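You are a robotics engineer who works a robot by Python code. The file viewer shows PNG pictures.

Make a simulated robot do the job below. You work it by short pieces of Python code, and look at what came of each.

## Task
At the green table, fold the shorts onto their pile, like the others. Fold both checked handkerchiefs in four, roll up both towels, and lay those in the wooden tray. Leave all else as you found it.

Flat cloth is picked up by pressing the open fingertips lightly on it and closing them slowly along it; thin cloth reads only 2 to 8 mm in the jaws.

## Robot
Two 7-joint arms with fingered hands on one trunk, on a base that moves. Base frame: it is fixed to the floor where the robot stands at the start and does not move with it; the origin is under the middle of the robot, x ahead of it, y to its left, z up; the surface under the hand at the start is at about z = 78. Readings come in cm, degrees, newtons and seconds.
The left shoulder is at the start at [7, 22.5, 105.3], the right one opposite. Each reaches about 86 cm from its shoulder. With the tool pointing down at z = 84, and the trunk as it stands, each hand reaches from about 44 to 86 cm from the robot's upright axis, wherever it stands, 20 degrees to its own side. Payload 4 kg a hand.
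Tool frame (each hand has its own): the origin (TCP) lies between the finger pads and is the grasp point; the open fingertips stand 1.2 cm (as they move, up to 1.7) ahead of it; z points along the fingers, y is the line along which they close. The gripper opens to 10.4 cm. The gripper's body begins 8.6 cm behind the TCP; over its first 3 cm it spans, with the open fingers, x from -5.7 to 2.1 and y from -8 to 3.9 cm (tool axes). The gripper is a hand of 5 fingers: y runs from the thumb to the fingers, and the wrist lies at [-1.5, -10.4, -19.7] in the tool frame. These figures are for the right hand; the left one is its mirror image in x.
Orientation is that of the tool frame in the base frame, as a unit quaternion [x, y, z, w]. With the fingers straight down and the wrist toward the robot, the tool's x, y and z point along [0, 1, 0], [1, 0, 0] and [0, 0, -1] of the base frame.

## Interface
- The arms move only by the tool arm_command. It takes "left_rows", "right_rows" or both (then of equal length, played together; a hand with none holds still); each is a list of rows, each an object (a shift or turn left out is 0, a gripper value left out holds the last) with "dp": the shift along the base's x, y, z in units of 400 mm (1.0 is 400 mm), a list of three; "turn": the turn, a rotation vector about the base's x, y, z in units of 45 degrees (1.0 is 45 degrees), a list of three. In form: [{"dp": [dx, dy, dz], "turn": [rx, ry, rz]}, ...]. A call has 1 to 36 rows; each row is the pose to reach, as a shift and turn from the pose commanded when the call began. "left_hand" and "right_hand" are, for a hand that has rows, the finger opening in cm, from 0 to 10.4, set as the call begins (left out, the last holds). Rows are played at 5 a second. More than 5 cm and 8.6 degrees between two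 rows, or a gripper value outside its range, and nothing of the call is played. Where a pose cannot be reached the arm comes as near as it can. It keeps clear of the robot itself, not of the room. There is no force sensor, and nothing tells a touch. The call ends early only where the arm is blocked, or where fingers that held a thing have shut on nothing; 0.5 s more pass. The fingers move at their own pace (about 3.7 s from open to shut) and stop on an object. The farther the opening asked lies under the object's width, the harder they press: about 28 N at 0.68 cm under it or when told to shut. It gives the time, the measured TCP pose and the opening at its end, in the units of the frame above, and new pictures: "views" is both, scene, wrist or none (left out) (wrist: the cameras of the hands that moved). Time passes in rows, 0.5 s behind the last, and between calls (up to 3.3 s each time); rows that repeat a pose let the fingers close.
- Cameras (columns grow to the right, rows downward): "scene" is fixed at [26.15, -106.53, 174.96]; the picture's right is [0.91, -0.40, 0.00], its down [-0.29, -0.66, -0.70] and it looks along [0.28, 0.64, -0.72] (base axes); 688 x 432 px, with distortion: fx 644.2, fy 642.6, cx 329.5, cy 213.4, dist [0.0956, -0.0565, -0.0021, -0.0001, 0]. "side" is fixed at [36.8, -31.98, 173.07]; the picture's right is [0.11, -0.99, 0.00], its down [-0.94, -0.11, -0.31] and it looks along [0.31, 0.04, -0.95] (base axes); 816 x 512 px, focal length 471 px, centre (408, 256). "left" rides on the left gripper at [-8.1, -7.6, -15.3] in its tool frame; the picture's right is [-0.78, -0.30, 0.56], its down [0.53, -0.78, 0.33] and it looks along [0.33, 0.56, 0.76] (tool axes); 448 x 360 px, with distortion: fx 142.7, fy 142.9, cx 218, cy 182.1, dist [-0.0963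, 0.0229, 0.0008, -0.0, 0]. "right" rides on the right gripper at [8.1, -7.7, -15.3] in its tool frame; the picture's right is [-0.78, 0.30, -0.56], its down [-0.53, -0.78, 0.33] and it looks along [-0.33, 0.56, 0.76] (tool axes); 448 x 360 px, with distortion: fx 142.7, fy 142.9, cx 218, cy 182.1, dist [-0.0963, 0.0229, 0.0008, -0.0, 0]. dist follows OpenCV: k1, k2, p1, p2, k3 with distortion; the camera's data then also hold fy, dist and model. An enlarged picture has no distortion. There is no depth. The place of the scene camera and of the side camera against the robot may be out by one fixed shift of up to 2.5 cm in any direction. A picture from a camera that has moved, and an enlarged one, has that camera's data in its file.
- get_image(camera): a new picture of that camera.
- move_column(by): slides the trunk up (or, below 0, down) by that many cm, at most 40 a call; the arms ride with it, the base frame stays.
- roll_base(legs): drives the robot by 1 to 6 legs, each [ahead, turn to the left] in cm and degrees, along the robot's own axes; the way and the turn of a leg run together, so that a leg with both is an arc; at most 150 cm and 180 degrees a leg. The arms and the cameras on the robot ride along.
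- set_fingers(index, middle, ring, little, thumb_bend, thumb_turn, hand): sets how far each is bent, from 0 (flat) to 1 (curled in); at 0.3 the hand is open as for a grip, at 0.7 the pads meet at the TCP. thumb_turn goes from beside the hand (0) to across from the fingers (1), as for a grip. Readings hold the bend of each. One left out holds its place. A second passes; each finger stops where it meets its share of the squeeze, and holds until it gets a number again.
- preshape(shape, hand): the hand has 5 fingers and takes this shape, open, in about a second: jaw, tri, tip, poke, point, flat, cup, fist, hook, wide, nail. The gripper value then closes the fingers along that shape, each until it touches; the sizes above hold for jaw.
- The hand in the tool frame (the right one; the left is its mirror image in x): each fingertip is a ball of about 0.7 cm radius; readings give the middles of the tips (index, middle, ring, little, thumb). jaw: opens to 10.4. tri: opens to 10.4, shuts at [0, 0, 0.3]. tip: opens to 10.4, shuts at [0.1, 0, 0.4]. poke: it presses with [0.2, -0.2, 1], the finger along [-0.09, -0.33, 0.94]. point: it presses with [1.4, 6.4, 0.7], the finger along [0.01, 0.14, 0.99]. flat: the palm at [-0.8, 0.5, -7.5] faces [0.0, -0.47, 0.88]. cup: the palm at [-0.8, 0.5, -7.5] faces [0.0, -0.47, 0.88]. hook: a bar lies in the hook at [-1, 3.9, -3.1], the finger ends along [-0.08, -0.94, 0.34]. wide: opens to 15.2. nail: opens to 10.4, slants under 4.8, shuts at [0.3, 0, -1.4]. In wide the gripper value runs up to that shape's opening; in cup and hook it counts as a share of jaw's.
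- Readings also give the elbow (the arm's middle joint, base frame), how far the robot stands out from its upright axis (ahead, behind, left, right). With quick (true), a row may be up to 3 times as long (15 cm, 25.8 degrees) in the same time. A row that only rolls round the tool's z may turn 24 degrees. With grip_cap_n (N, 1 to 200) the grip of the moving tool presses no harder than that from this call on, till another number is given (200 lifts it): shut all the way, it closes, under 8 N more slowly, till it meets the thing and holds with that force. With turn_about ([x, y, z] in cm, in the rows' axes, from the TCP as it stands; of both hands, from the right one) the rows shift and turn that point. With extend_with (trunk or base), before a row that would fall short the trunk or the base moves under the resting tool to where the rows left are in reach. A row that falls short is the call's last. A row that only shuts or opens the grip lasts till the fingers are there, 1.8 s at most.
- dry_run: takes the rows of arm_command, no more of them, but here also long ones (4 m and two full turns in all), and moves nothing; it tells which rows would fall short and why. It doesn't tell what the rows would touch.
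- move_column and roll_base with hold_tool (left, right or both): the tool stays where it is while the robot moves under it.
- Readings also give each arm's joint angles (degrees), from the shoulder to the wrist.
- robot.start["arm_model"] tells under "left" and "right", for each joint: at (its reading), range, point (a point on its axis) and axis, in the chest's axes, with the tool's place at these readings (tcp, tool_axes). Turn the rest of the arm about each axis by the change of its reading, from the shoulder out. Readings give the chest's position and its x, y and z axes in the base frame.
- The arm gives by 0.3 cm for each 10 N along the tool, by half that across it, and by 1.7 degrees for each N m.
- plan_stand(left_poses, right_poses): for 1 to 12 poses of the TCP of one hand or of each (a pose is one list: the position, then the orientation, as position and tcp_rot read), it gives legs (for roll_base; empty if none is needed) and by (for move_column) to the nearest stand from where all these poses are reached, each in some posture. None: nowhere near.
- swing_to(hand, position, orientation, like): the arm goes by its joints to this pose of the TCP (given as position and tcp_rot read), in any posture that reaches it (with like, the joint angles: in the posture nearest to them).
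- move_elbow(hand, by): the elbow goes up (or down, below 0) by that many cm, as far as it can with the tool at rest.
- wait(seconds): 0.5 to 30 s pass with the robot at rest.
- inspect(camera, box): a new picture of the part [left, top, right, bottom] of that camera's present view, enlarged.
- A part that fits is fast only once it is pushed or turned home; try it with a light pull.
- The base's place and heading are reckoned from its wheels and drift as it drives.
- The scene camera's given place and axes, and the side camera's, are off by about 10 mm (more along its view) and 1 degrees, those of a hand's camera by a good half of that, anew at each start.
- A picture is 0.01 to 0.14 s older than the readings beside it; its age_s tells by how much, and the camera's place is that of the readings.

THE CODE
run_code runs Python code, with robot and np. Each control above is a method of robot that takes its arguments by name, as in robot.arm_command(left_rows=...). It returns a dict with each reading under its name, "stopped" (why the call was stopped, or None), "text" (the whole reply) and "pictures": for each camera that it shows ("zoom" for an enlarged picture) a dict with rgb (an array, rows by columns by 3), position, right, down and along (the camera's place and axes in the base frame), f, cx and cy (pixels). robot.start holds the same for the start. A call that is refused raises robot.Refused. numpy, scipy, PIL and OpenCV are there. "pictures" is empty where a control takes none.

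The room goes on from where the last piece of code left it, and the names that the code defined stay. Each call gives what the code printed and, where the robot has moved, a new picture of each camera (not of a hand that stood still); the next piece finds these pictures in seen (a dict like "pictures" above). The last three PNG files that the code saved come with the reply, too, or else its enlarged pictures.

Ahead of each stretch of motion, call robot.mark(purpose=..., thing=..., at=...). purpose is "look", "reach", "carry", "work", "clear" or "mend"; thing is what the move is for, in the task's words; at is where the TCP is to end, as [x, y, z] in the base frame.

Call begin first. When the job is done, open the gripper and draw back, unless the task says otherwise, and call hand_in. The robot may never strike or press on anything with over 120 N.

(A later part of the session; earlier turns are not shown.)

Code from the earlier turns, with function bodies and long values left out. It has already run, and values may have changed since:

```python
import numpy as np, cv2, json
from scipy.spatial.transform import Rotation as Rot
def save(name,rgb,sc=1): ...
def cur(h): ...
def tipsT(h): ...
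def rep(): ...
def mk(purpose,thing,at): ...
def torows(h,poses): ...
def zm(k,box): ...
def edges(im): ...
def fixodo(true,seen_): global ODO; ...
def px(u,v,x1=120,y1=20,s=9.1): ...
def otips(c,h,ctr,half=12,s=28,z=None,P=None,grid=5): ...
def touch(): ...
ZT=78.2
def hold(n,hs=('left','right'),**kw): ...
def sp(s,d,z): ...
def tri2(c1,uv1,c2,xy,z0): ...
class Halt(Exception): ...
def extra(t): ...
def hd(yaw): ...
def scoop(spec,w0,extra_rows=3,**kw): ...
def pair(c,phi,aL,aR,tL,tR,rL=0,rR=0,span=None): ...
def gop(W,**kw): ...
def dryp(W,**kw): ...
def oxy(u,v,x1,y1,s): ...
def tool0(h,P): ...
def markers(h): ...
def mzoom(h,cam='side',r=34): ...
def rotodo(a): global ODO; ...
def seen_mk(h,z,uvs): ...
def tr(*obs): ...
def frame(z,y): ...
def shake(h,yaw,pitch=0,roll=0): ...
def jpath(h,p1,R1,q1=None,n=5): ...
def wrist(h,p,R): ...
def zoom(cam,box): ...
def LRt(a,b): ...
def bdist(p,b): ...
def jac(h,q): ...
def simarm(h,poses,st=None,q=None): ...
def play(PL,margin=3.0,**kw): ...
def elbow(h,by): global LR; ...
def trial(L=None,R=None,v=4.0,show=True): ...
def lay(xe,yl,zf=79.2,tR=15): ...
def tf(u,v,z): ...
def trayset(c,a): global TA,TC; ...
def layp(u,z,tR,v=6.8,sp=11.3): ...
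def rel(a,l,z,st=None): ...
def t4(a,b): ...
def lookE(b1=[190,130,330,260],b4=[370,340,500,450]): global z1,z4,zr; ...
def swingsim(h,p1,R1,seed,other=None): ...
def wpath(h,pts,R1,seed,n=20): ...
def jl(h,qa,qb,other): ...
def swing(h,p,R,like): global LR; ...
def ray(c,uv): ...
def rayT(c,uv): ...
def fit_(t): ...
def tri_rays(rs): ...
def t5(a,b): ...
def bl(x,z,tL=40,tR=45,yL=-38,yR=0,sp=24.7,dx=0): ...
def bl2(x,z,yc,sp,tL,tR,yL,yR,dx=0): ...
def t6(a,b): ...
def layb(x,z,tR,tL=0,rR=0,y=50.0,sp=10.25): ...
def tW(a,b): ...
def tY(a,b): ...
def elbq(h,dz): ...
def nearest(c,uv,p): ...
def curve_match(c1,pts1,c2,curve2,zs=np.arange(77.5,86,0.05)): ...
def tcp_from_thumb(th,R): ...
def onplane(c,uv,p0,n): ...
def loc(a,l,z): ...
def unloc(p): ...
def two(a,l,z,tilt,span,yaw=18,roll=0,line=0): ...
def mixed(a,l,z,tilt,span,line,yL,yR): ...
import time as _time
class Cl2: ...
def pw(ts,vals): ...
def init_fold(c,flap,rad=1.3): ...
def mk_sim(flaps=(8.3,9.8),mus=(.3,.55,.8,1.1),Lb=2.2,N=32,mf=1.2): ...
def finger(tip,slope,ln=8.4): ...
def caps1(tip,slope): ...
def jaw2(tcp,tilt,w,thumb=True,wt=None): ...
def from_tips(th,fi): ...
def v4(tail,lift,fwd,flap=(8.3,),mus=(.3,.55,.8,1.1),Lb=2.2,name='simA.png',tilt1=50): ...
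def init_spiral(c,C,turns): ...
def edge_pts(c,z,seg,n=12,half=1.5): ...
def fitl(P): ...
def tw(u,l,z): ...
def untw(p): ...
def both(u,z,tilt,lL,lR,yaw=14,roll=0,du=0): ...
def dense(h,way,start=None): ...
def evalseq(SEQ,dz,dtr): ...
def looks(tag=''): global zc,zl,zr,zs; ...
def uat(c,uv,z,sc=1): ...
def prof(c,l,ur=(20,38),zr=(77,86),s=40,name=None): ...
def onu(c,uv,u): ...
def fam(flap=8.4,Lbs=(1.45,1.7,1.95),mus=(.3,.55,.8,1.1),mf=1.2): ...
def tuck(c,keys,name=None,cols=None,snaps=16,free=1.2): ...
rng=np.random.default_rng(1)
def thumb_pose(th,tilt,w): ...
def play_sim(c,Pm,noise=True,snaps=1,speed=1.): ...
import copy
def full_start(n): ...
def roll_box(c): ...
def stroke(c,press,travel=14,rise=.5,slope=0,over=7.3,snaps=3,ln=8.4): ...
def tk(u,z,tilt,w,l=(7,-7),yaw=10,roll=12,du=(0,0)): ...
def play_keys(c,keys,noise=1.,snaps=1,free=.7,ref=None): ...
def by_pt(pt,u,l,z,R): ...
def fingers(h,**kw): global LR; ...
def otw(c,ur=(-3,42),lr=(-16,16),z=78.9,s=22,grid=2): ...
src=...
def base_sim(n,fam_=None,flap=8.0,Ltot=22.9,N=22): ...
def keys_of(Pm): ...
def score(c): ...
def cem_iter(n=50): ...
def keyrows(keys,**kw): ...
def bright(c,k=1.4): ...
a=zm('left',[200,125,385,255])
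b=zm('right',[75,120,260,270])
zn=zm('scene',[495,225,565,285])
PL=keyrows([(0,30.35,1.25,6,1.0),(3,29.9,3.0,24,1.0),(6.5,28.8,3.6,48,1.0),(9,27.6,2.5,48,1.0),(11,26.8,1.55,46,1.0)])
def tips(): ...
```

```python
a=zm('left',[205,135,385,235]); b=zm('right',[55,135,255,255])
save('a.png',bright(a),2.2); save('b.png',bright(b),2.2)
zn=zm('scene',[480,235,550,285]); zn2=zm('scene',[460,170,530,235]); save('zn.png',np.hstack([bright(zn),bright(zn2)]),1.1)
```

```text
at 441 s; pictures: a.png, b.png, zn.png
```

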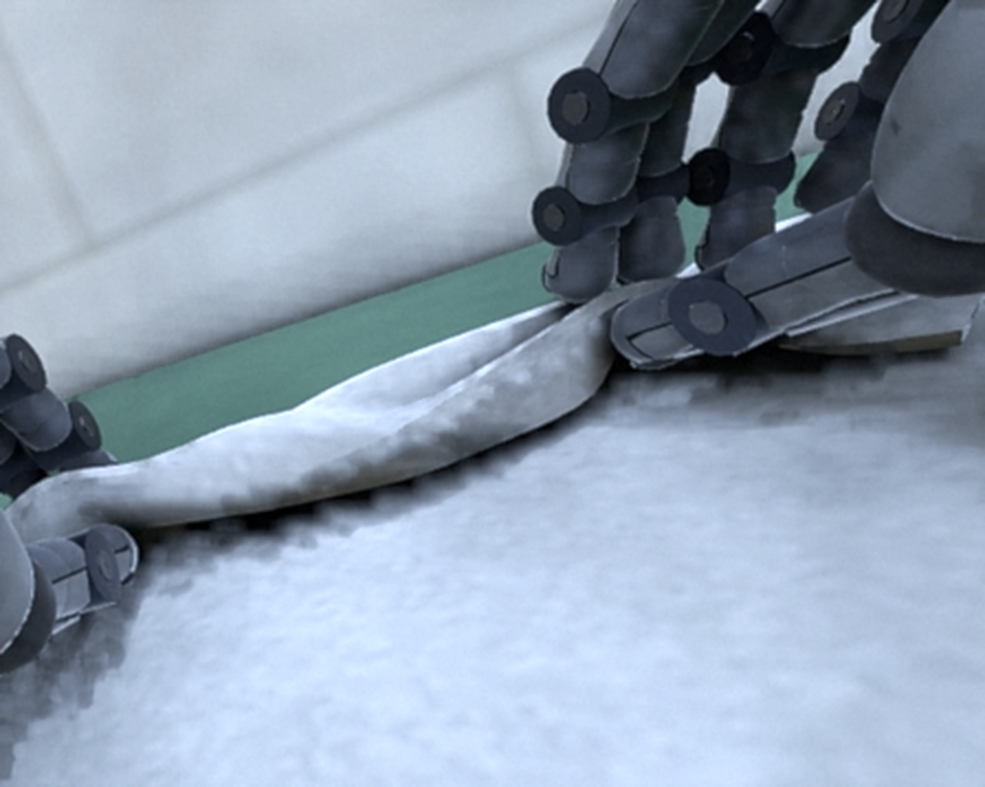

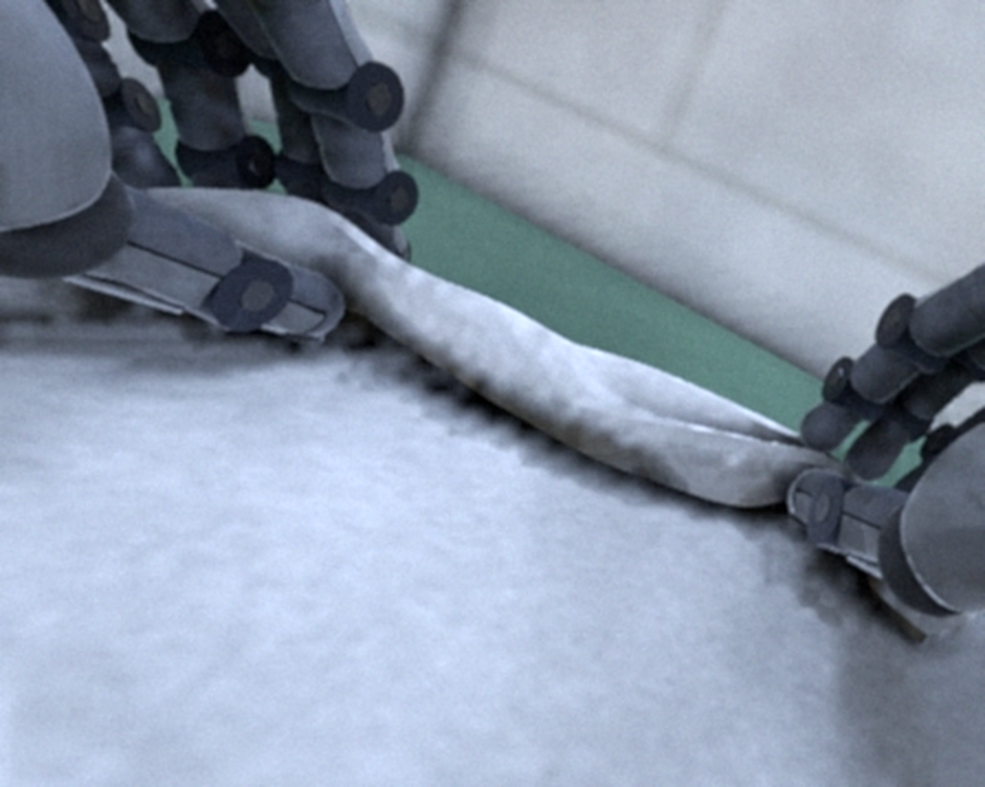

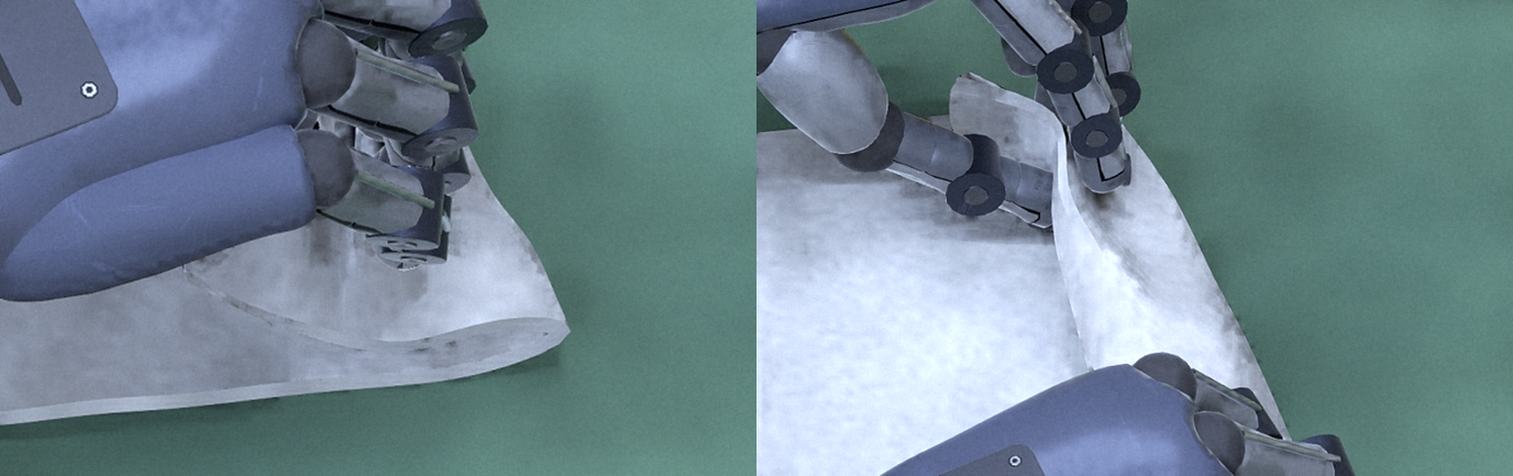

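```python
def tiprows(keys,yaw=10,roll=12,w0=None,w1=None,speed=.56):
    "keys: (row, finger u, finger z, thumb z, half spacing); the opening runs from w0 to w1 at the fingers' pace"
    K=np.array(keys,float); PL={'left':[],'right':[]}
    from scipy.interpolate import PchipInterpolator as PI
    f=PI(K[:,0],K[:,1:])
    for r in range(1,int(K[-1,0])+1):
        fu,fz,tz,l=f(r); w=w0+np.sign(w1-w0)*min(abs(w1-w0),speed*r); tilt=np.degrees(np.arcsin(np.clip((fz-tz)/(w+1.5),-1,1)))
        a,b=tk(fu-(w+1.5)*np.cos(np.radians(tilt)),tz,tilt,w,l=(l,-l),yaw=yaw,roll=roll); PL['left'].append(a); PL['right'].append(b)
    return PL
def check(PL):
    for h,l in PL.items():
        P=np.array([cur(h)[0]]+[p for p,_ in l]); RR=np.array([cur(h)[1]]+[R for _,R in l]); q,el,w=simarm(h,l)
        print(h,'step %.1f cm %.1f deg'%(np.linalg.norm(np.diff(P,axis=0),axis=1).max(),np.degrees(Rot.from_matrix(RR[1:]@RR[:-1].transpose(0,2,1)).magnitude()).max()),q.round(),el.round(),w)
PL=keyrows([(0,26.8,1.55,46,1.0),(1,26.2,1.45,38.5,1.1),(2,25.4,1.38,30.8,1.65),(3,24.4,1.35,23,2.2),(4,23.2,1.35,16.5,2.75),(5,22.2,1.35,12.5,3.3),(6,21.6,1.7,13,3.9),(7,21.9,2.4,14,4.45)])
for r,(u,z,t,w,l) in enumerate([(22.6,3.0,11,5,7.5),(23.3,3.3,7,5.55,8.2),(23.8,3.3,3.5,6.1,8.7),(24.0,3.2,1,6.7,9),(24.0,3.1,0,7,9)]):
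    a,b=tk(u,z,t,w,l=(l,-l)); PL['left'].append(a); PL['right'].append(b)
check(PL)
mk('work','white towel',PL['right'][-1][0])
play(PL,lh=7,rh=7,margin=2)
rep(); looks(); tips()
```

```text
left step 1.2 cm 7.9 deg [  87.   14. -106.   47.   96.  -36.   25.] [ 49.  39. 108.] (np.float64(4.5), 'elbow/pile', 0)
right step 1.2 cm 7.9 deg [  86.   21. -103.   57.   80.  -38.   42.] [ 75. -17. 108.] (np.float64(5.4), 'wrist/green', 0)
left [90.5  34.34 81.72] ytr [ 12.9   0.5 -12. ] err [ 0.06 -0.05 -0.04] w 7.06 q [  87.   14. -107.   47.   97.  -36.   25.] elb [ 49.  38. 108.]
right [96.85 19.03 81.73] ytr [32.7  0.8 12.1] err [-0.03  0.02 -0.03] w 6.98 q [  86.   22. -103.   58.   80.  -38.   42.] elb [ 75. -17. 108.]
stand [ 26.2   -4.7   26.25 110.64] t 443.7 stopped: None
[[32.3, 6.9, 3.3], [32.6, 8.6, 3.0], [33.0, 10.3, 3.0], [33.3, 12.0, 3.9], [23.9, 9.0, 3.1]]
[[32.3, -6.9, 3.3], [32.5, -8.6, 3.0], [32.8, -10.2, 3.1], [33.3, -11.8, 3.9], [23.9, -9.0, 3.2]]
at 444 s; pictures: scene, right, left, side, zs.png, zc.png, zh.png
```

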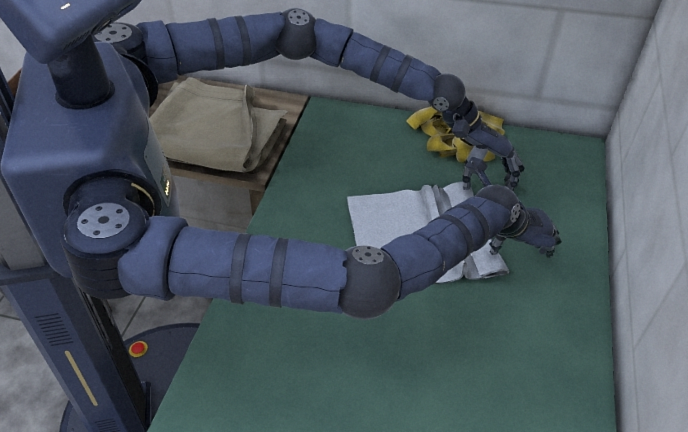

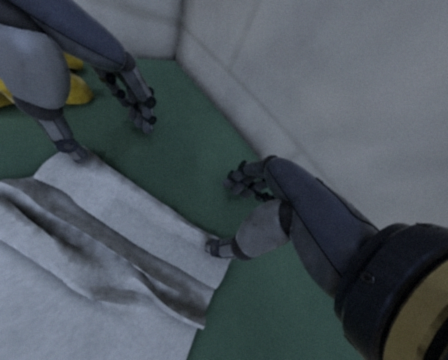

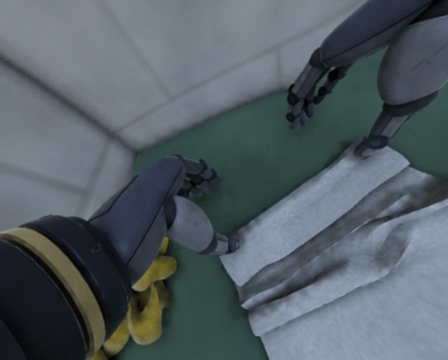

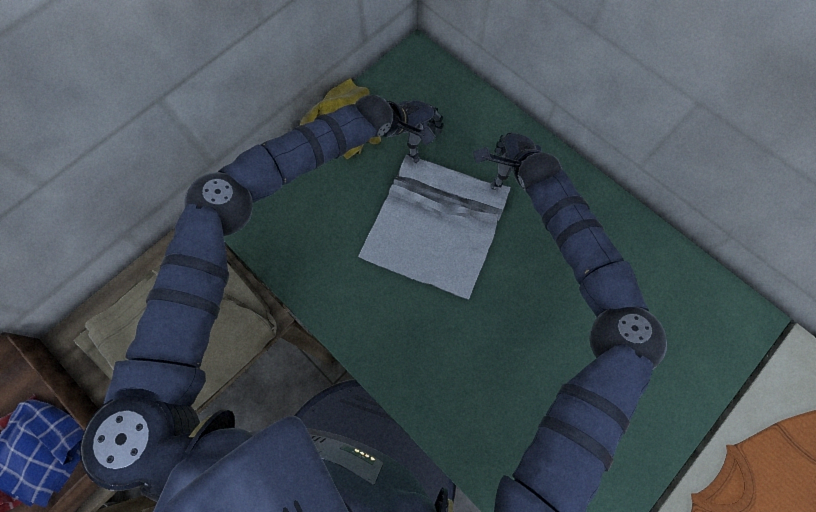

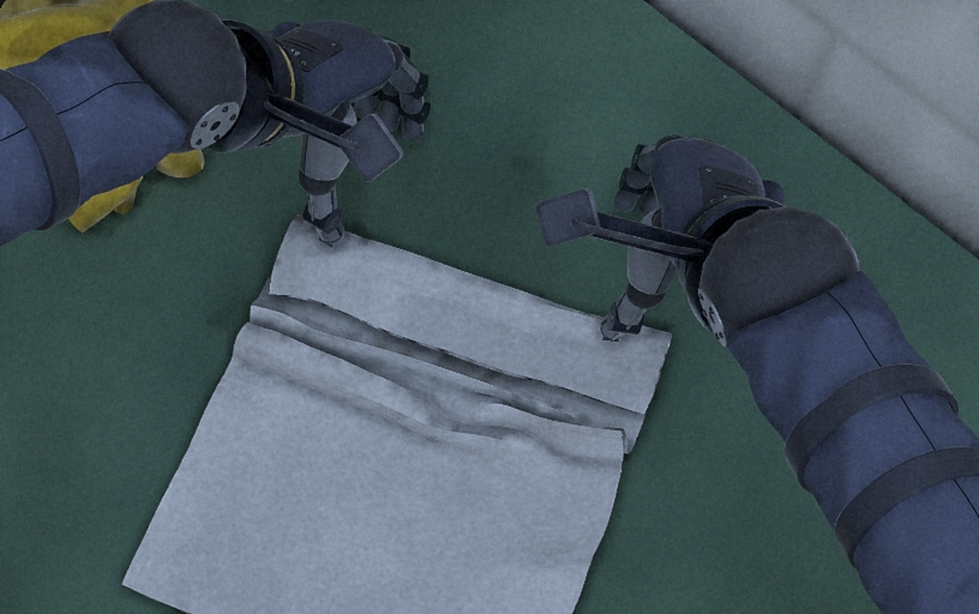

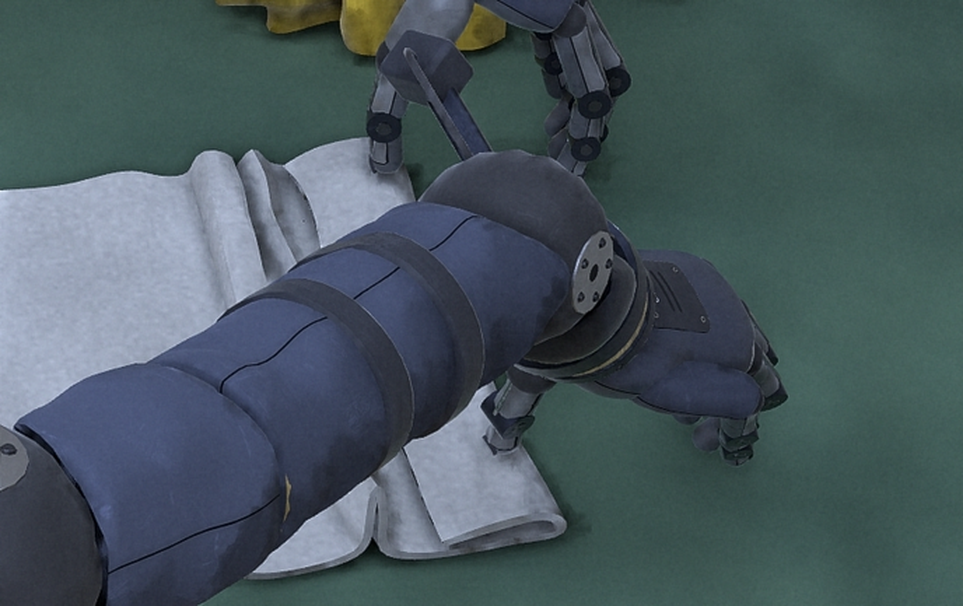

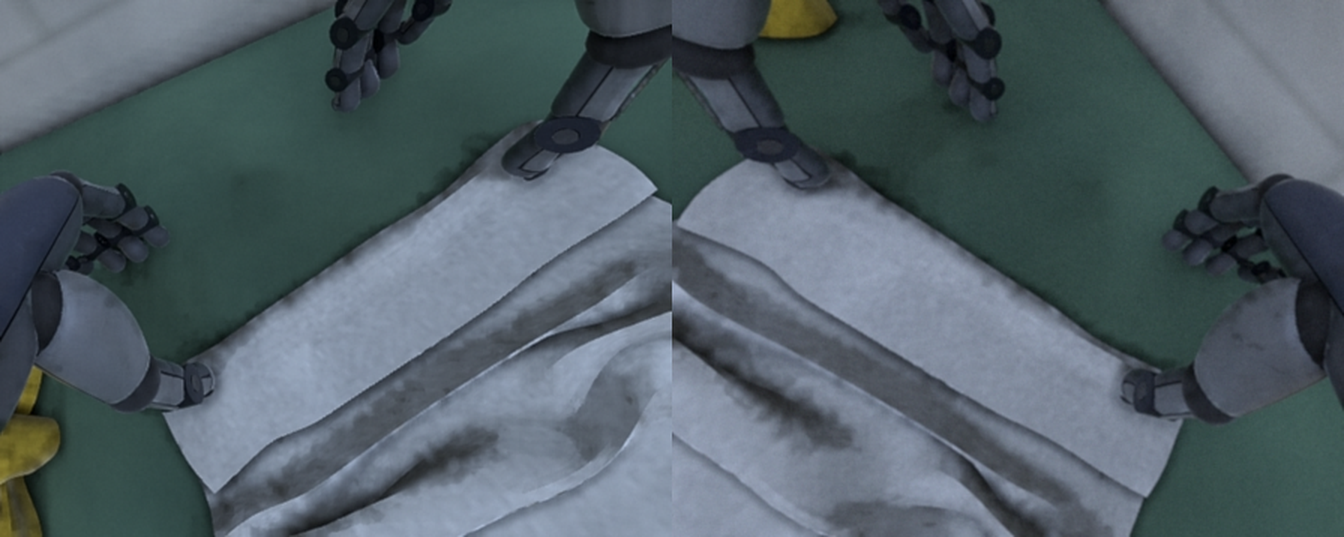

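```python
zs=zm('side',[345,135,535,305]); zn=zm('scene',[425,240,525,295])
save('a.png',otw(zs,ur=(-4,30),z=79.0,s=24),1); save('pr.png',prof(zn,-12.0,ur=(8,28),zr=(77,84),s=55),1)
a=zm('left',[300,110,448,260]); b=zm('right',[20,110,168,260]); save('b.png',np.hstack([bright(a),bright(b)]),1.5)
```

```text
at 444 s; pictures: a.png, pr.png, b.png
```

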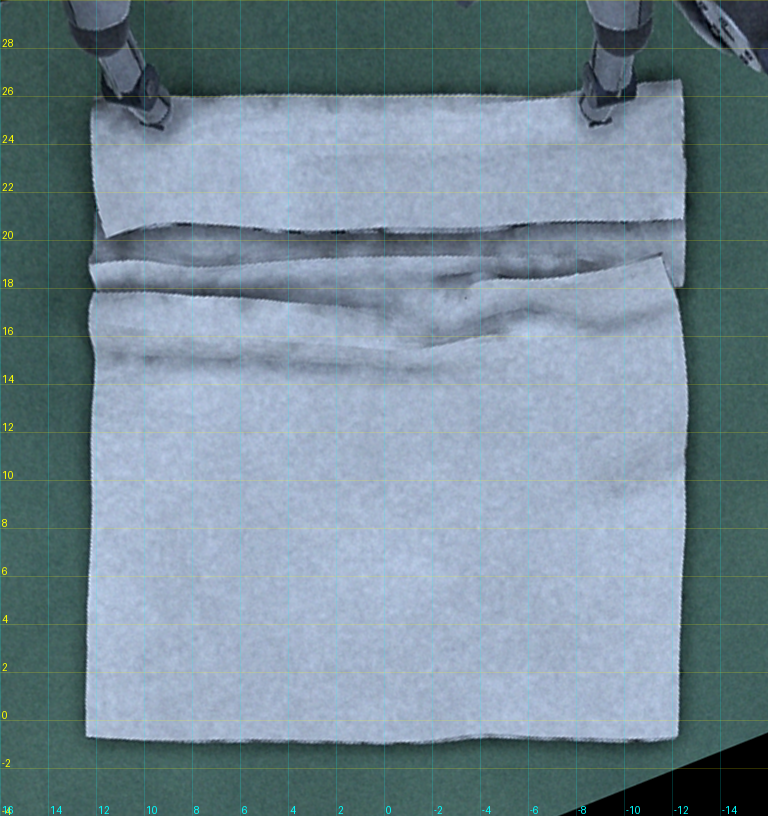

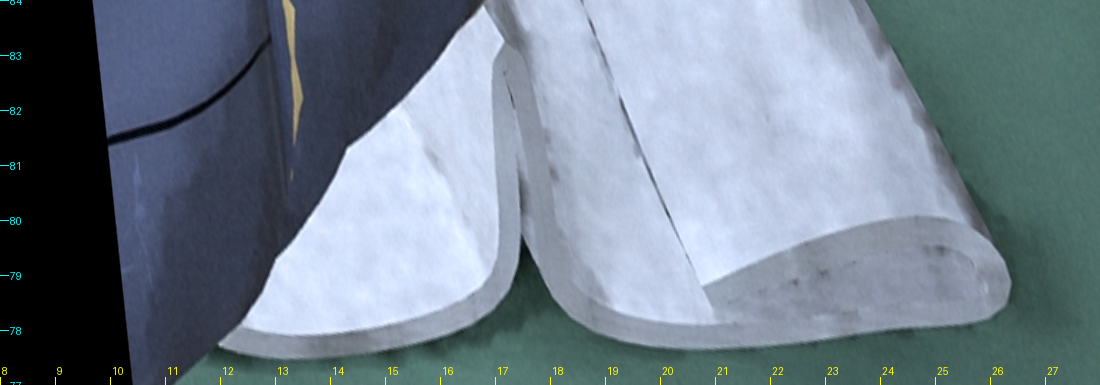

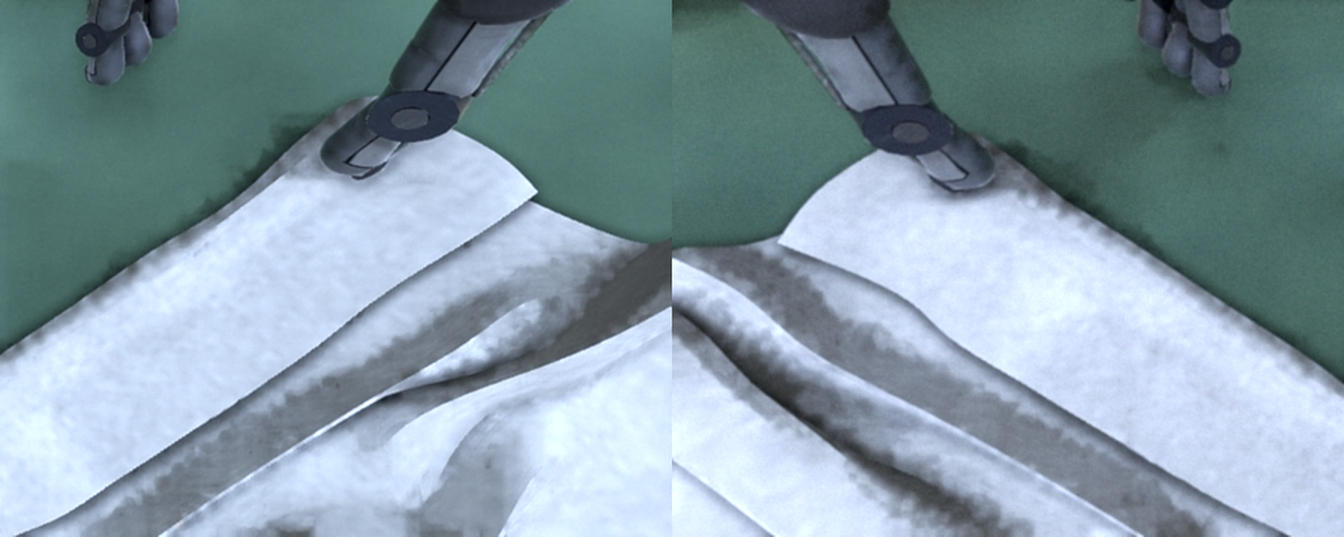

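```python
src2=src.replace("M=s.kth*(th+3*(th-s.tf)","M=s.kth*(np.where(s.sin,np.sin(th),th)+3*(th-s.tf)")
assert src2!=src
ns={'np':np}; exec(src2,ns); Cl2.step=ns['step']; Cl2.sin=True
def new_sim(F,N=37,Ltot=39.2,flap=7.4,rad=.8,dt=6e-4):
    "rows of F: Lb, cloth-cloth, finger, bending friction, table"
    F=np.array(F,float); c=Cl2(F[:,0],F[:,1],F[:,4],F[:,2],N=N,Ltot=Ltot,t=.45,dt=dt)
    c.kf=(F[:,3]*c.l/3)[:,None]; c.tf=np.zeros((c.nb,N-1)); init_fold(c,flap,rad=rad); c.run(.6,None,1); c.log=[]; return c
F=[[Lb,.9,1.3,kf,mt] for Lb,kf in ((1.6,.02),(1.9,.02),(2.2,.02),(1.6,.15),(1.9,.15)) for mt in (.25,.45,.8)]
c=new_sim(F); print((c.x.real.max(1)+.22-c.x[:,-1].real).round(1),(c.x.imag.max(1)+.22).round(1))
k=25; x0=c.x[:,k].copy()
c.run(1.2,lambda u:(None,[(k,x0-8.3*u),(k+1,x0+c.l-8.3*u)]),2); c.run(1,None,1)
print(c.x[:,0].real.round(1)); c.draw('simA.png',xr=(-3,28),h=5.5,sc=11)
```

```text
[6.2 6.2 6.2 6.  6.  6.  5.8 5.8 5.8 6.1 6.1 6.1 5.9 5.9 5.9] [1.2 1.2 1.2 1.5 1.5 1.5 2.1 2.1 2.1 1.3 1.3 1.3 1.8 1.8 1.8]
[-8.2 -8.  -7.7 -8.2 -8.  -7.7 -8.2 -8.  -7.7 -8.2 -8.  -7.7 -8.2 -8.  -7.7]
at 444 s; pictures: simA.png
```

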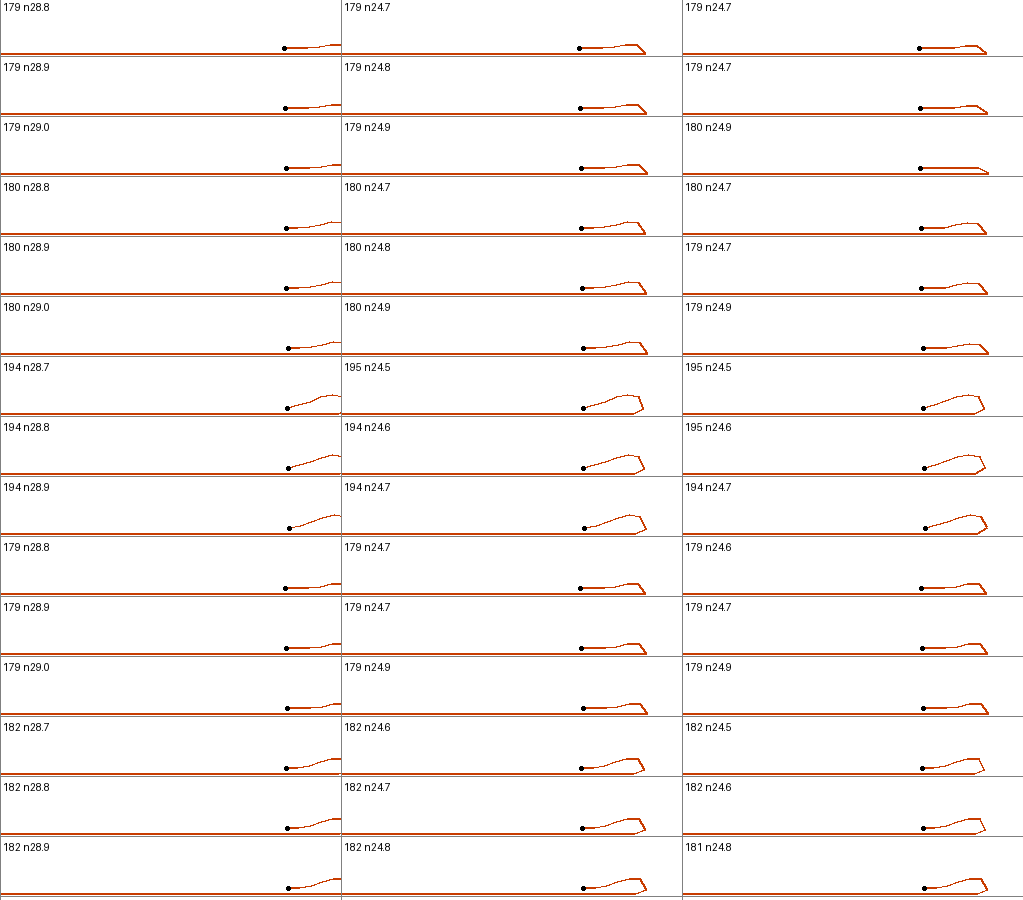

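```python
F=[[Lb,.9,1.3,kf,mt] for Lb,kf in ((1.8,.02),(2.15,.02),(1.9,.15)) for mt in (.25,.4,.6,.9)]
c=new_sim(F); k=25; x0=c.x[:,k].copy(); xb=c.x[:,k-4].copy()
c.run(.25,lambda u:(None,[(k,x0-.8*u),(k+1,x0+c.l-.8*u),(k-4,xb-.4*u+1.2j*u)]),1)
c.run(1.2,lambda u:(None,[(k,x0-.8-7.5*u),(k+1,x0+c.l-.8-7.5*u)]),2); c.run(1,None,1)
print(c.x[:,0].real.round(1)); c.draw('simA.png',xr=(8,34),h=5.5,sc=11)
```

```text
[-8.2 -0.  -0.  -0.  -8.2 -8.1 -0.  -0.  -8.2 -1.1 -0.  -0. ]
at 444 s; pictures: simA.png
```

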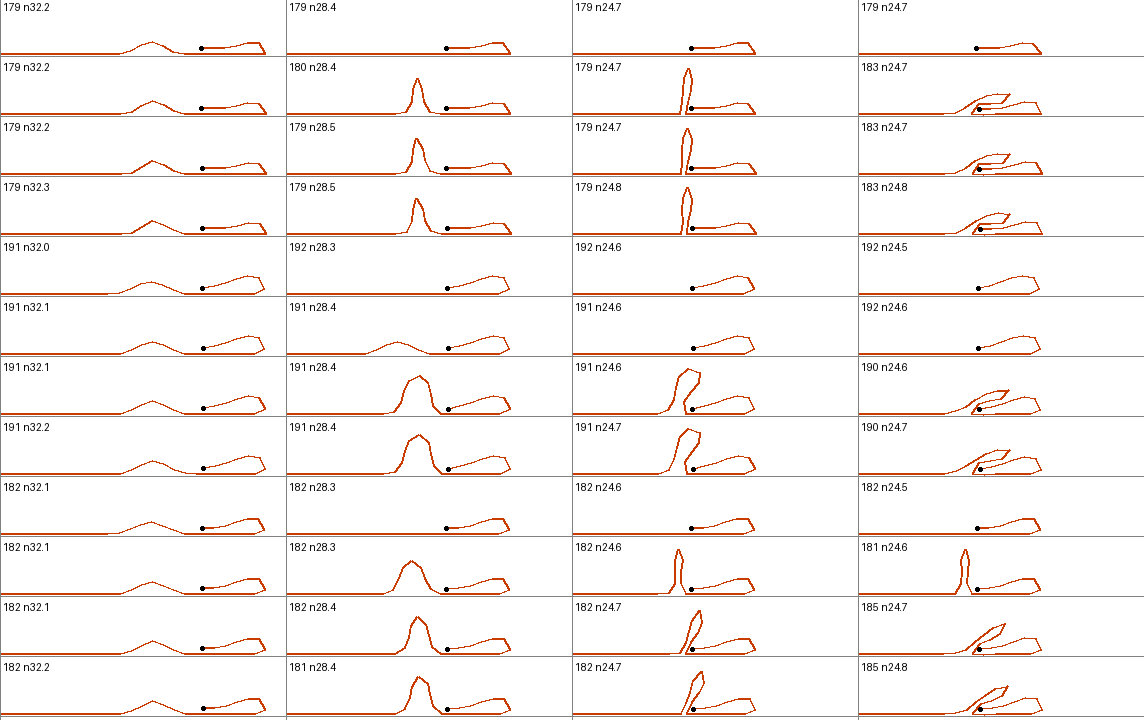

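```python
FAM=np.array([[1.8,.5,1.3,.10,.5],[1.9,.9,1.0,.15,.4],[2.0,.7,1.4,.06,.6],[2.0,1.0,1.3,.12,.5],[2.15,.5,.9,.08,.7],[2.15,.85,1.5,.03,.45]])
def shape(c):
    e=np.diff(c.x,axis=1); th=np.angle(e[:,1:]/e[:,:-1]); tn=np.degrees(th.sum(1)); neg=np.degrees(-np.minimum(th,0).sum(1))
    ang=np.abs(np.cumsum(np.c_[np.zeros(c.nb),th],1))>.9; first=np.where(ang.any(1),ang.argmax(1),c.N-1)
    m=np.arange(c.N+1)[None]>=first[:,None]; X=np.where(m,c.x.real,np.nan)
    return tn,neg,np.nanmin(X,1)-.22,np.nanmax(X,1)+.22,c.x.imag.max(1)+.22,first*c.l
def run_jaw(c,keys,ref,noise=1.,snaps=1,free=.5):
    "keys: (time, finger u, finger z, thumb z, w); u from ref"
    nb=c.nb; o=np.ones(nb); ref=ref+rng.uniform(-.4,.4,nb)*noise; dz=rng.uniform(-.12,.12,nb)*noise; lead=rng.uniform(-.1,.3,nb)*noise
    ts=np.array([k[0] for k in keys],float); Tt=ts[-1]; V=np.array([[k[i]*o for i in range(1,5)] for k in keys]); ar=np.arange(nb); c.fmax=np.zeros(nb)
    def iv(t,i):
        t=np.clip(t*o,0,Tt-1e-6); k=np.searchsorted(ts,t,side='right')-1; a=(t-ts[k])/(ts[k+1]-ts[k]); return V[k,i,ar]*(1-a)+V[k+1,i,ar]*a
    nS=int(Tt/.02)+1; tab=[]
    for t in np.linspace(0,Tt,nS):
        w=iv(t,3); tl=np.degrees(np.arcsin(np.clip((iv(t,1)-iv(t,2))/(w+1.5),-.5,.74))); e=np.exp(1j*np.radians(tl))
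        tcp=ref+iv(t,0)+1j*(iv(t,1)+dz)-(.7+w/2-.38j)*e; A,Bc,r=jaw2(tcp,tl,iv(t+lead,3)); tab.append((A,Bc))
    TA=np.array([t[0] for t in tab]); TB=np.array([t[1] for t in tab])
    def f(u):
        if hasattr(c,'fh'): c.fmax=np.maximum(c.fmax,c.fh.imag*-1/981)
        q=min(u*(nS-1),nS-1.0001); k=int(q); a=q-k; return (TA[k]*(1-a)+TA[k+1]*a,TB[k]*(1-a)+TB[k+1]*a,r),None
    c.run(Tt,f,snaps)
    if free: c.run(free,None,1)
def rep_sim(c,n):
    d=copy.copy(c); d.log=[]; d.nb=c.nb*n; d.capold=None; d.k=0
    for k,v in c.__dict__.items():
        if isinstance(v,np.ndarray) and v.shape[:1]==(c.nb,) and k not in('ok',): setattr(d,k,np.tile(v,(n,)+(1,)*(v.ndim-1)))
    return d
def do_cem(st,names,mu,sd,lo,hi,build,scoref,iters,n=48,state=None,tmax=200):
    s_=state or {'mu':np.array(mu,float),'sd':np.array(sd,float)}; t0=_time.time()
    for it in range(iters):
        P=np.clip(s_['mu']+s_['sd']*rng.standard_normal((n,len(mu))),lo,hi); P[0]=s_['mu']
        c=rep_sim(st,n); build(c,dict(zip(names,np.repeat(P,st.nb,0).T))); S=np.nan_to_num(scoref(c),nan=-1).reshape(n,-1).mean(1); k=np.argsort(-S)[:9]
        s_['mu']=.25*s_['mu']+.75*P[k].mean(0); s_['sd']=.62*s_['sd']+.38*P[k].std(0)+.02*np.array(sd)
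        print('cand %.2f best %.2f elite %.2f all %.2f'%(S[0],S[k[0]],S[k].mean(),S.mean()),end=' | ')
        if _time.time()-t0>tmax: break
    print(); print(dict(zip(names,np.round(s_['mu'],2).tolist()))); return s_
st1=new_sim(FAM,N=25,Ltot=26.5,flap=7.1); print(np.round(shape(st1),1))
N1=['f1','f2','z2','w2','f3','z3','t3','f4','z4','t4','w4','f5','z5','t5','f6','z6']
def build1(c,g,**kw):
    tn,neg,a,b,h,_=shape(c); w1=g['f1']+(b-a)+.3-1.5; c.x00=c.x[:,0].real.copy()
    run_jaw(c,[(0,g['f1'],2.5,2.9,w1),(.3,g['f1'],.95,1.3,w1),(1.6,g['f2'],g['z2'],1.3,g['w2']),(2.2,g['f3'],g['z3'],g['t3'],g['w2']),(3.1,g['f4'],g['z4'],g['t4'],g['w4']),(3.6,g['f5'],g['z5'],g['t5'],g['w4']),(4.1,g['f6'],g['z6'],np.maximum(g['t5'],g['z6']),g['w4']),(4.35,g['f6'],g['z6']+2.5,np.maximum(g['t5'],g['z6'])+2.5,g['w4'])],b,**kw)
def score1(c):
    tn,neg,a,b,h,s0=shape(c); W=b-a
    return np.where(tn>335,1-.2*np.maximum(0,W-3.3)-.002*np.maximum(0,neg-40)+.1*(tn>450),0)-.002*np.maximum(0,c.fmax-40)-.1*np.maximum(0,c.x00-c.x[:,0].real-.3)
mu=[1.3,.3,1.2,.9,-.4,2.6,1.9,-.6,2.6,2.0,4.5,-3.2,2.2,2.0,-5,2.1]; sd=[.5,.8,.3,.4,.8,.5,.3,.9,.5,.3,.8,.9,.3,.2,1.,.3]
lo=[.75,-3,.8,.6,-5,1.,1.75,-6,1.,1.8,2.5,-8,1.6,1.8,-10,1.9]; hi=[3,2,2.5,3,2,6,5,2,6,5,7,2,5,5,0,5]
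S1=do_cem(st1,N1,mu,sd,lo,hi,build1,score1,12); ARG1=(mu,sd,lo,hi)
c=rep_sim(st1,2); build1(c,dict(zip(N1,S1['mu'])),snaps=16); print(np.round(score1(c),2)); c.draw('simA.png',xr=(9,23),h=6,sc=9,cols=[0,3,5,7,9,11,12,14,16])
```

```text
[[180.9 188.3 188.7 191.2 196.4 197.7]
 [ 19.8  12.6  13.8  10.5   5.8   5.1]
 [ 14.8  14.8  14.8  14.8  14.8  14.8]
 [ 20.5  20.4  20.4  20.4  20.3  20.3]
 [  1.7   1.9   2.    2.    2.1   2.2]
 [ 20.1  20.1  20.1  20.1  20.1  20.1]]
cand 0.53 best 0.85 elite 0.68 all 0.39 | cand 0.63 best 0.81 elite 0.64 all 0.39 | cand 0.81 best 0.82 elite 0.68 all 0.46 | cand 0.59 best 0.81 elite 0.69 all 0.47 | cand 0.77 best 0.78 elite 0.71 all 0.51 | cand 0.58 best 0.75 elite 0.69 all 0.51 | cand 0.60 best 0.79 elite 0.73 all 0.54 | cand 0.76 best 0.84 elite 0.77 all 0.60 | cand 0.66 best 0.84 elite 0.77 all 0.57 | cand 0.69 best 0.85 elite 0.79 all 0.59 | cand 0.65 best 0.78 elite 0.74 all 0.60 | cand 0.76 best 0.79 elite 0.77 all 0.60 | 
{'f1': 1.61, 'f2': 0.64, 'z2': 1.11, 'w2': 0.82, 'f3': -0.78, 'z3': 2.44, 't3': 1.98, 'f4': -1.05, 'z4': 2.75, 't4': 1.99, 'w4': 3.87, 'f5': -4.66, 'z5': 2.57, 't5': 1.93, 'f6': -5.28, 'z6': 2.5}
[0.8  0.81 0.65 0.7  0.81 0.72 0.   0.   0.7  0.82 0.74 0.88]
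at 444 s; pictures: simA.png
```

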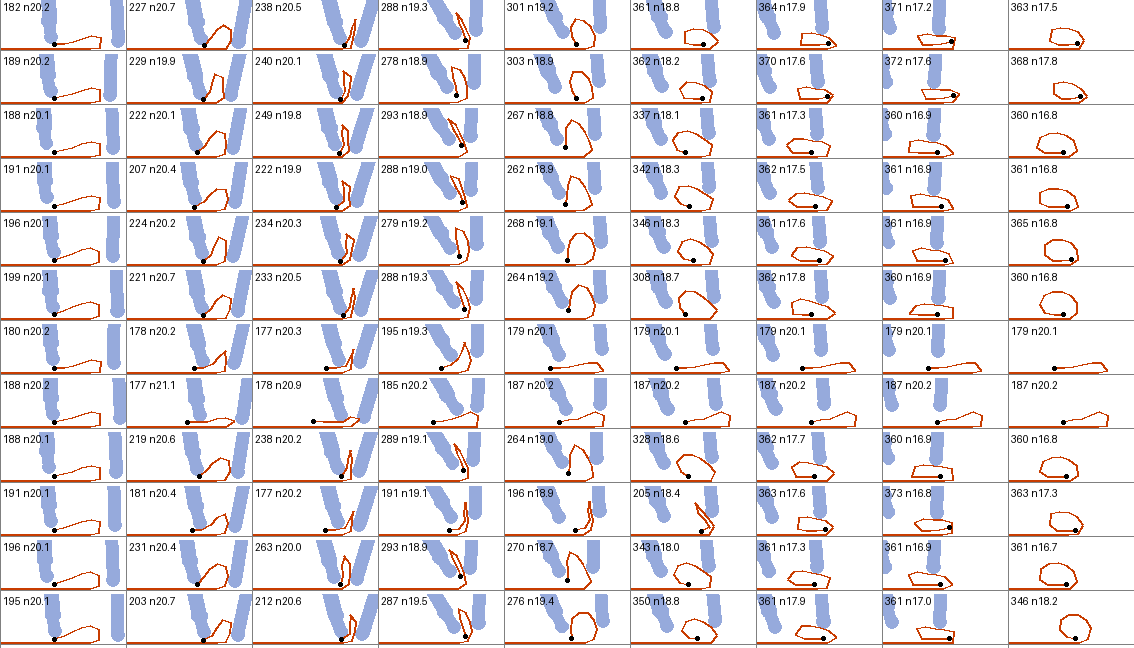

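```python
stF=new_sim(FAM,flap=7.1); build1(stF,dict(zip(N1,S1['mu'])),noise=0); stF.log=[]; print(np.round(shape(stF),1))
def run_flat(c,keys,ref,noise=1.,snaps=1,free=.6,hs=0):
    "keys: (time, tip u, tip z, slope)"
    nb=c.nb; o=np.ones(nb); ref=ref+rng.uniform(-.4,.4,nb)*noise; dz=rng.uniform(-.12,.12,nb)*noise+hs
    ts=np.array([k[0] for k in keys],float); a=pw(ts/ts[-1],[ref+k[1]+1j*np.maximum(k[2]+dz,.75) for k in keys]); b=pw(ts/ts[-1],[k[3]*o for k in keys]); c.fmax=np.zeros(nb); r=np.array([.73,1.25])
    def f(u):
        if hasattr(c,'fh'): c.fmax=np.maximum(c.fmax,c.fh.imag*-1/981)
        t=a(u); d=np.exp(1j*np.radians(180-b(u))); return (np.stack([t,t+9.4*d],1),np.stack([t+8.4*d,t+15*d],1),r),None
    c.run(ts[-1],f,snaps)
    if free: c.run(free,None,1)
N2=['u1','z1','s1','u2','z2','s2','u3','z3','s3','u4','z4','s4']
def build2(c,g,**kw):
    tn,neg,a,b,h,_=shape(c); c.x00=c.x[:,0].real.copy(); c.tn0=tn; c.W0=b-a
    run_flat(c,[(0,g['u1']+.8,g['z1']+2.5,g['s1']),(.35,g['u1'],g['z1'],g['s1']),(1.1,g['u2'],g['z2'],g['s2']),(1.85,g['u3'],g['z3'],g['s3']),(2.6,g['u4'],g['z4'],g['s4']),(2.9,g['u4'],g['z4']+3,g['s4'])],b,**kw)
def score2(c):
    tn,neg,a,b,h,s0=shape(c); W=b-a
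    return np.clip(tn-c.tn0,-200,400)/360-.2*np.maximum(0,W-c.W0-.3)-.002*np.maximum(0,neg-60)-.002*np.maximum(0,c.fmax-60)-.1*np.maximum(0,c.x00-c.x[:,0].real-.3)
mu=[3,.9,25,-1.5,1.5,20,-6,2.3,12,-11,3.2,8]; sd=[1,.3,8,1,.5,8,1.2,.5,7,1.5,.5,7]
lo=[0,.8,0,-8,.8,0,-14,.8,0,-20,1.5,-5]; hi=[7,3,60,4,5,60,2,6,60,0,7,60]; ARG2=(mu,sd,lo,hi)
S2=do_cem(stF,N2,mu,sd,lo,hi,build2,score2,12)
c=rep_sim(stF,2); build2(c,dict(zip(N2,S2['mu'])),snaps=8); print(np.round(score2(c),2)); c.draw('simA.png',xr=(16,34),h=6,sc=8)
```

```text
[[361.6 368.2 360.9 363.8 366.1 357.5]
 [  1.    0.6   0.8   0.7   0.9   1.2]
 [ 26.   26.5  25.1  25.3  25.6  24.8]
 [ 30.3  30.8  29.7  29.8  29.8  29.7]
 [  2.6   2.6   2.9   2.7   3.1   3.4]
 [ 29.7  30.7  29.7  29.7  29.7  29.7]]
cand -0.31 best -0.05 elite -0.14 all -0.38 | cand -0.20 best -0.01 elite -0.05 all -0.21 | cand -0.07 best 0.06 elite -0.00 all -0.12 | cand -0.05 best 0.06 elite 0.02 all -0.08 | cand -0.02 best 0.10 elite 0.05 all -0.05 | cand 0.07 best 0.08 elite 0.06 all -0.02 | cand 0.06 best 0.09 elite 0.07 all -0.02 | cand 0.05 best 0.14 elite 0.08 all -0.01 | cand 0.08 best 0.09 elite 0.07 all -0.00 | cand 0.06 best 0.09 elite 0.08 all 0.01 | cand 0.08 best 0.08 elite 0.07 all -0.01 | cand 0.08 best 0.09 elite 0.08 all 0.01 | 
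{'u1': 3.58, 'z1': 1.02, 's1': 26.88, 'u2': -1.6, 'z2': 2.86, 's2': 15.11, 'u3': -5.92, 'z3': 3.25, 's3': 7.46, 'u4': -10.87, 'z4': 3.34, 's4': 8.92}
[ 0.    0.    0.02  0.43 -0.07  0.01  0.    0.    0.02  0.52 -0.08  0.02]
at 444 s; pictures: simA.png
```

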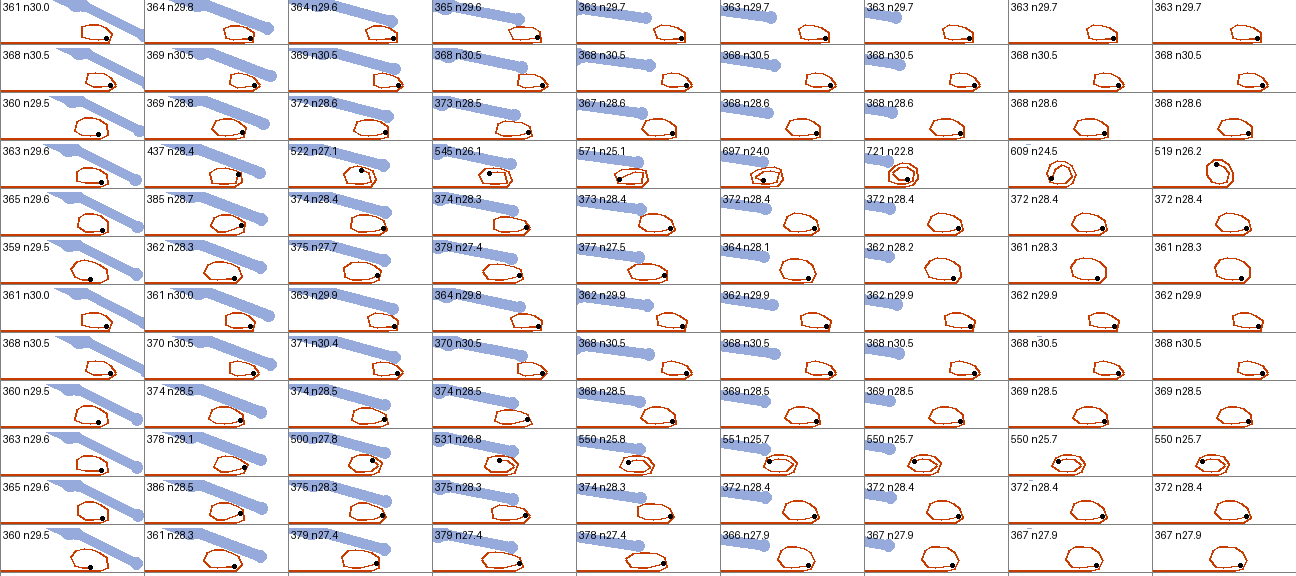

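```python
N3=['ta','t1','f1','z1','f2','z2','t2','w2','f3','z3','t3','f4','z4','t4','w4','f5','z5','t5','f6','z6']
def keys3(g,W):
    w1=np.clip(g['f1']+W+g['ta']-1.5,2,10.4); t6=np.maximum(g['t5'],g['z6']-.5)
    return [(0,g['f1'],g['z1']+3,g['t1']+3,w1),(.3,g['f1'],g['z1'],g['t1'],w1),(1.3,g['f2'],g['z2'],g['t2'],g['w2']),(1.9,g['f3'],g['z3'],g['t3'],g['w2']),(2.7,g['f4'],g['z4'],g['t4'],g['w4']),(3.2,g['f5'],g['z5'],g['t5'],g['w4']),(3.7,g['f6'],g['z6'],t6,g['w4']),(3.95,g['f6'],g['z6']+2.5,t6+2.5,g['w4'])]
def build3(c,g,**kw):
    tn,neg,a,b,h,_=shape(c); c.x00=c.x[:,0].real.copy(); c.tn0=tn; c.W0=b-a
    run_jaw(c,keys3(g,b-a),b,**kw)
mu=[.8,1.7,1.,.9,-.2,1.2,1.6,1.8,-1.2,3.,2.0,-1.5,3.2,2.0,5,-4.5,3.,2.0,-6.5,3.]; sd=[.3,.4,.3,.2,.8,.4,.3,.6,.8,.6,.3,.9,.6,.3,.8,1.,.4,.2,1.,.4]
lo=[-2,1.3,.75,.8,-3,.8,1.3,.9,-6,1.,1.75,-7,1.,1.8,3,-10,1.6,1.8,-12,2]; hi=[1.5,4,2,2,2,3,4,4.5,2,7,5,2,7,5,8,2,6,5,0,6]; ARG3=(mu,sd,lo,hi)
S3=do_cem(stF,N3,mu,sd,lo,hi,build3,score2,12,tmax=260)
c=rep_sim(stF,2); build3(c,dict(zip(N3,S3['mu'])),snaps=16); print(np.round(score2(c),2)); c.draw('simA.png',xr=(19,33),h=6.5,sc=9,cols=[0,3,5,7,9,11,12,14,16])
```

```text
cand 0.05 best 0.10 elite 0.03 all -0.04 | cand -0.05 best 0.26 elite 0.10 all -0.03 | cand -0.06 best 0.25 elite 0.12 all -0.03 | cand 0.30 best 0.30 elite 0.15 all -0.03 | cand 0.08 best 0.30 elite 0.22 all 0.03 | cand 0.15 best 0.38 elite 0.24 all 0.03 | cand 0.33 best 0.38 elite 0.29 all 0.11 | cand 0.24 best 0.39 elite 0.29 all 0.12 | cand 0.35 best 0.41 elite 0.32 all 0.16 | cand 0.32 best 0.38 elite 0.33 all 0.14 | cand 0.27 best 0.39 elite 0.32 all 0.15 | cand 0.31 best 0.40 elite 0.34 all 0.20 | 
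{'ta': 0.23, 't1': 1.84, 'f1': 1.24, 'z1': 0.89, 'f2': 0.78, 'z2': 1.08, 't2': 1.45, 'w2': 1.5, 'f3': -1.61, 'z3': 2.34, 't3': 1.93, 'f4': -1.91, 'z4': 2.81, 't4': 2.21, 'w4': 4.44, 'f5': -4.83, 'z5': 3.1, 't5': 2.5, 'f6': -6.75, 'z6': 2.8}
[ 0.53  0.39  0.51  0.48  0.43 -0.01  0.55  0.41  0.48  0.5  -0.11  0.  ]
at 444 s; pictures: simA.png
```

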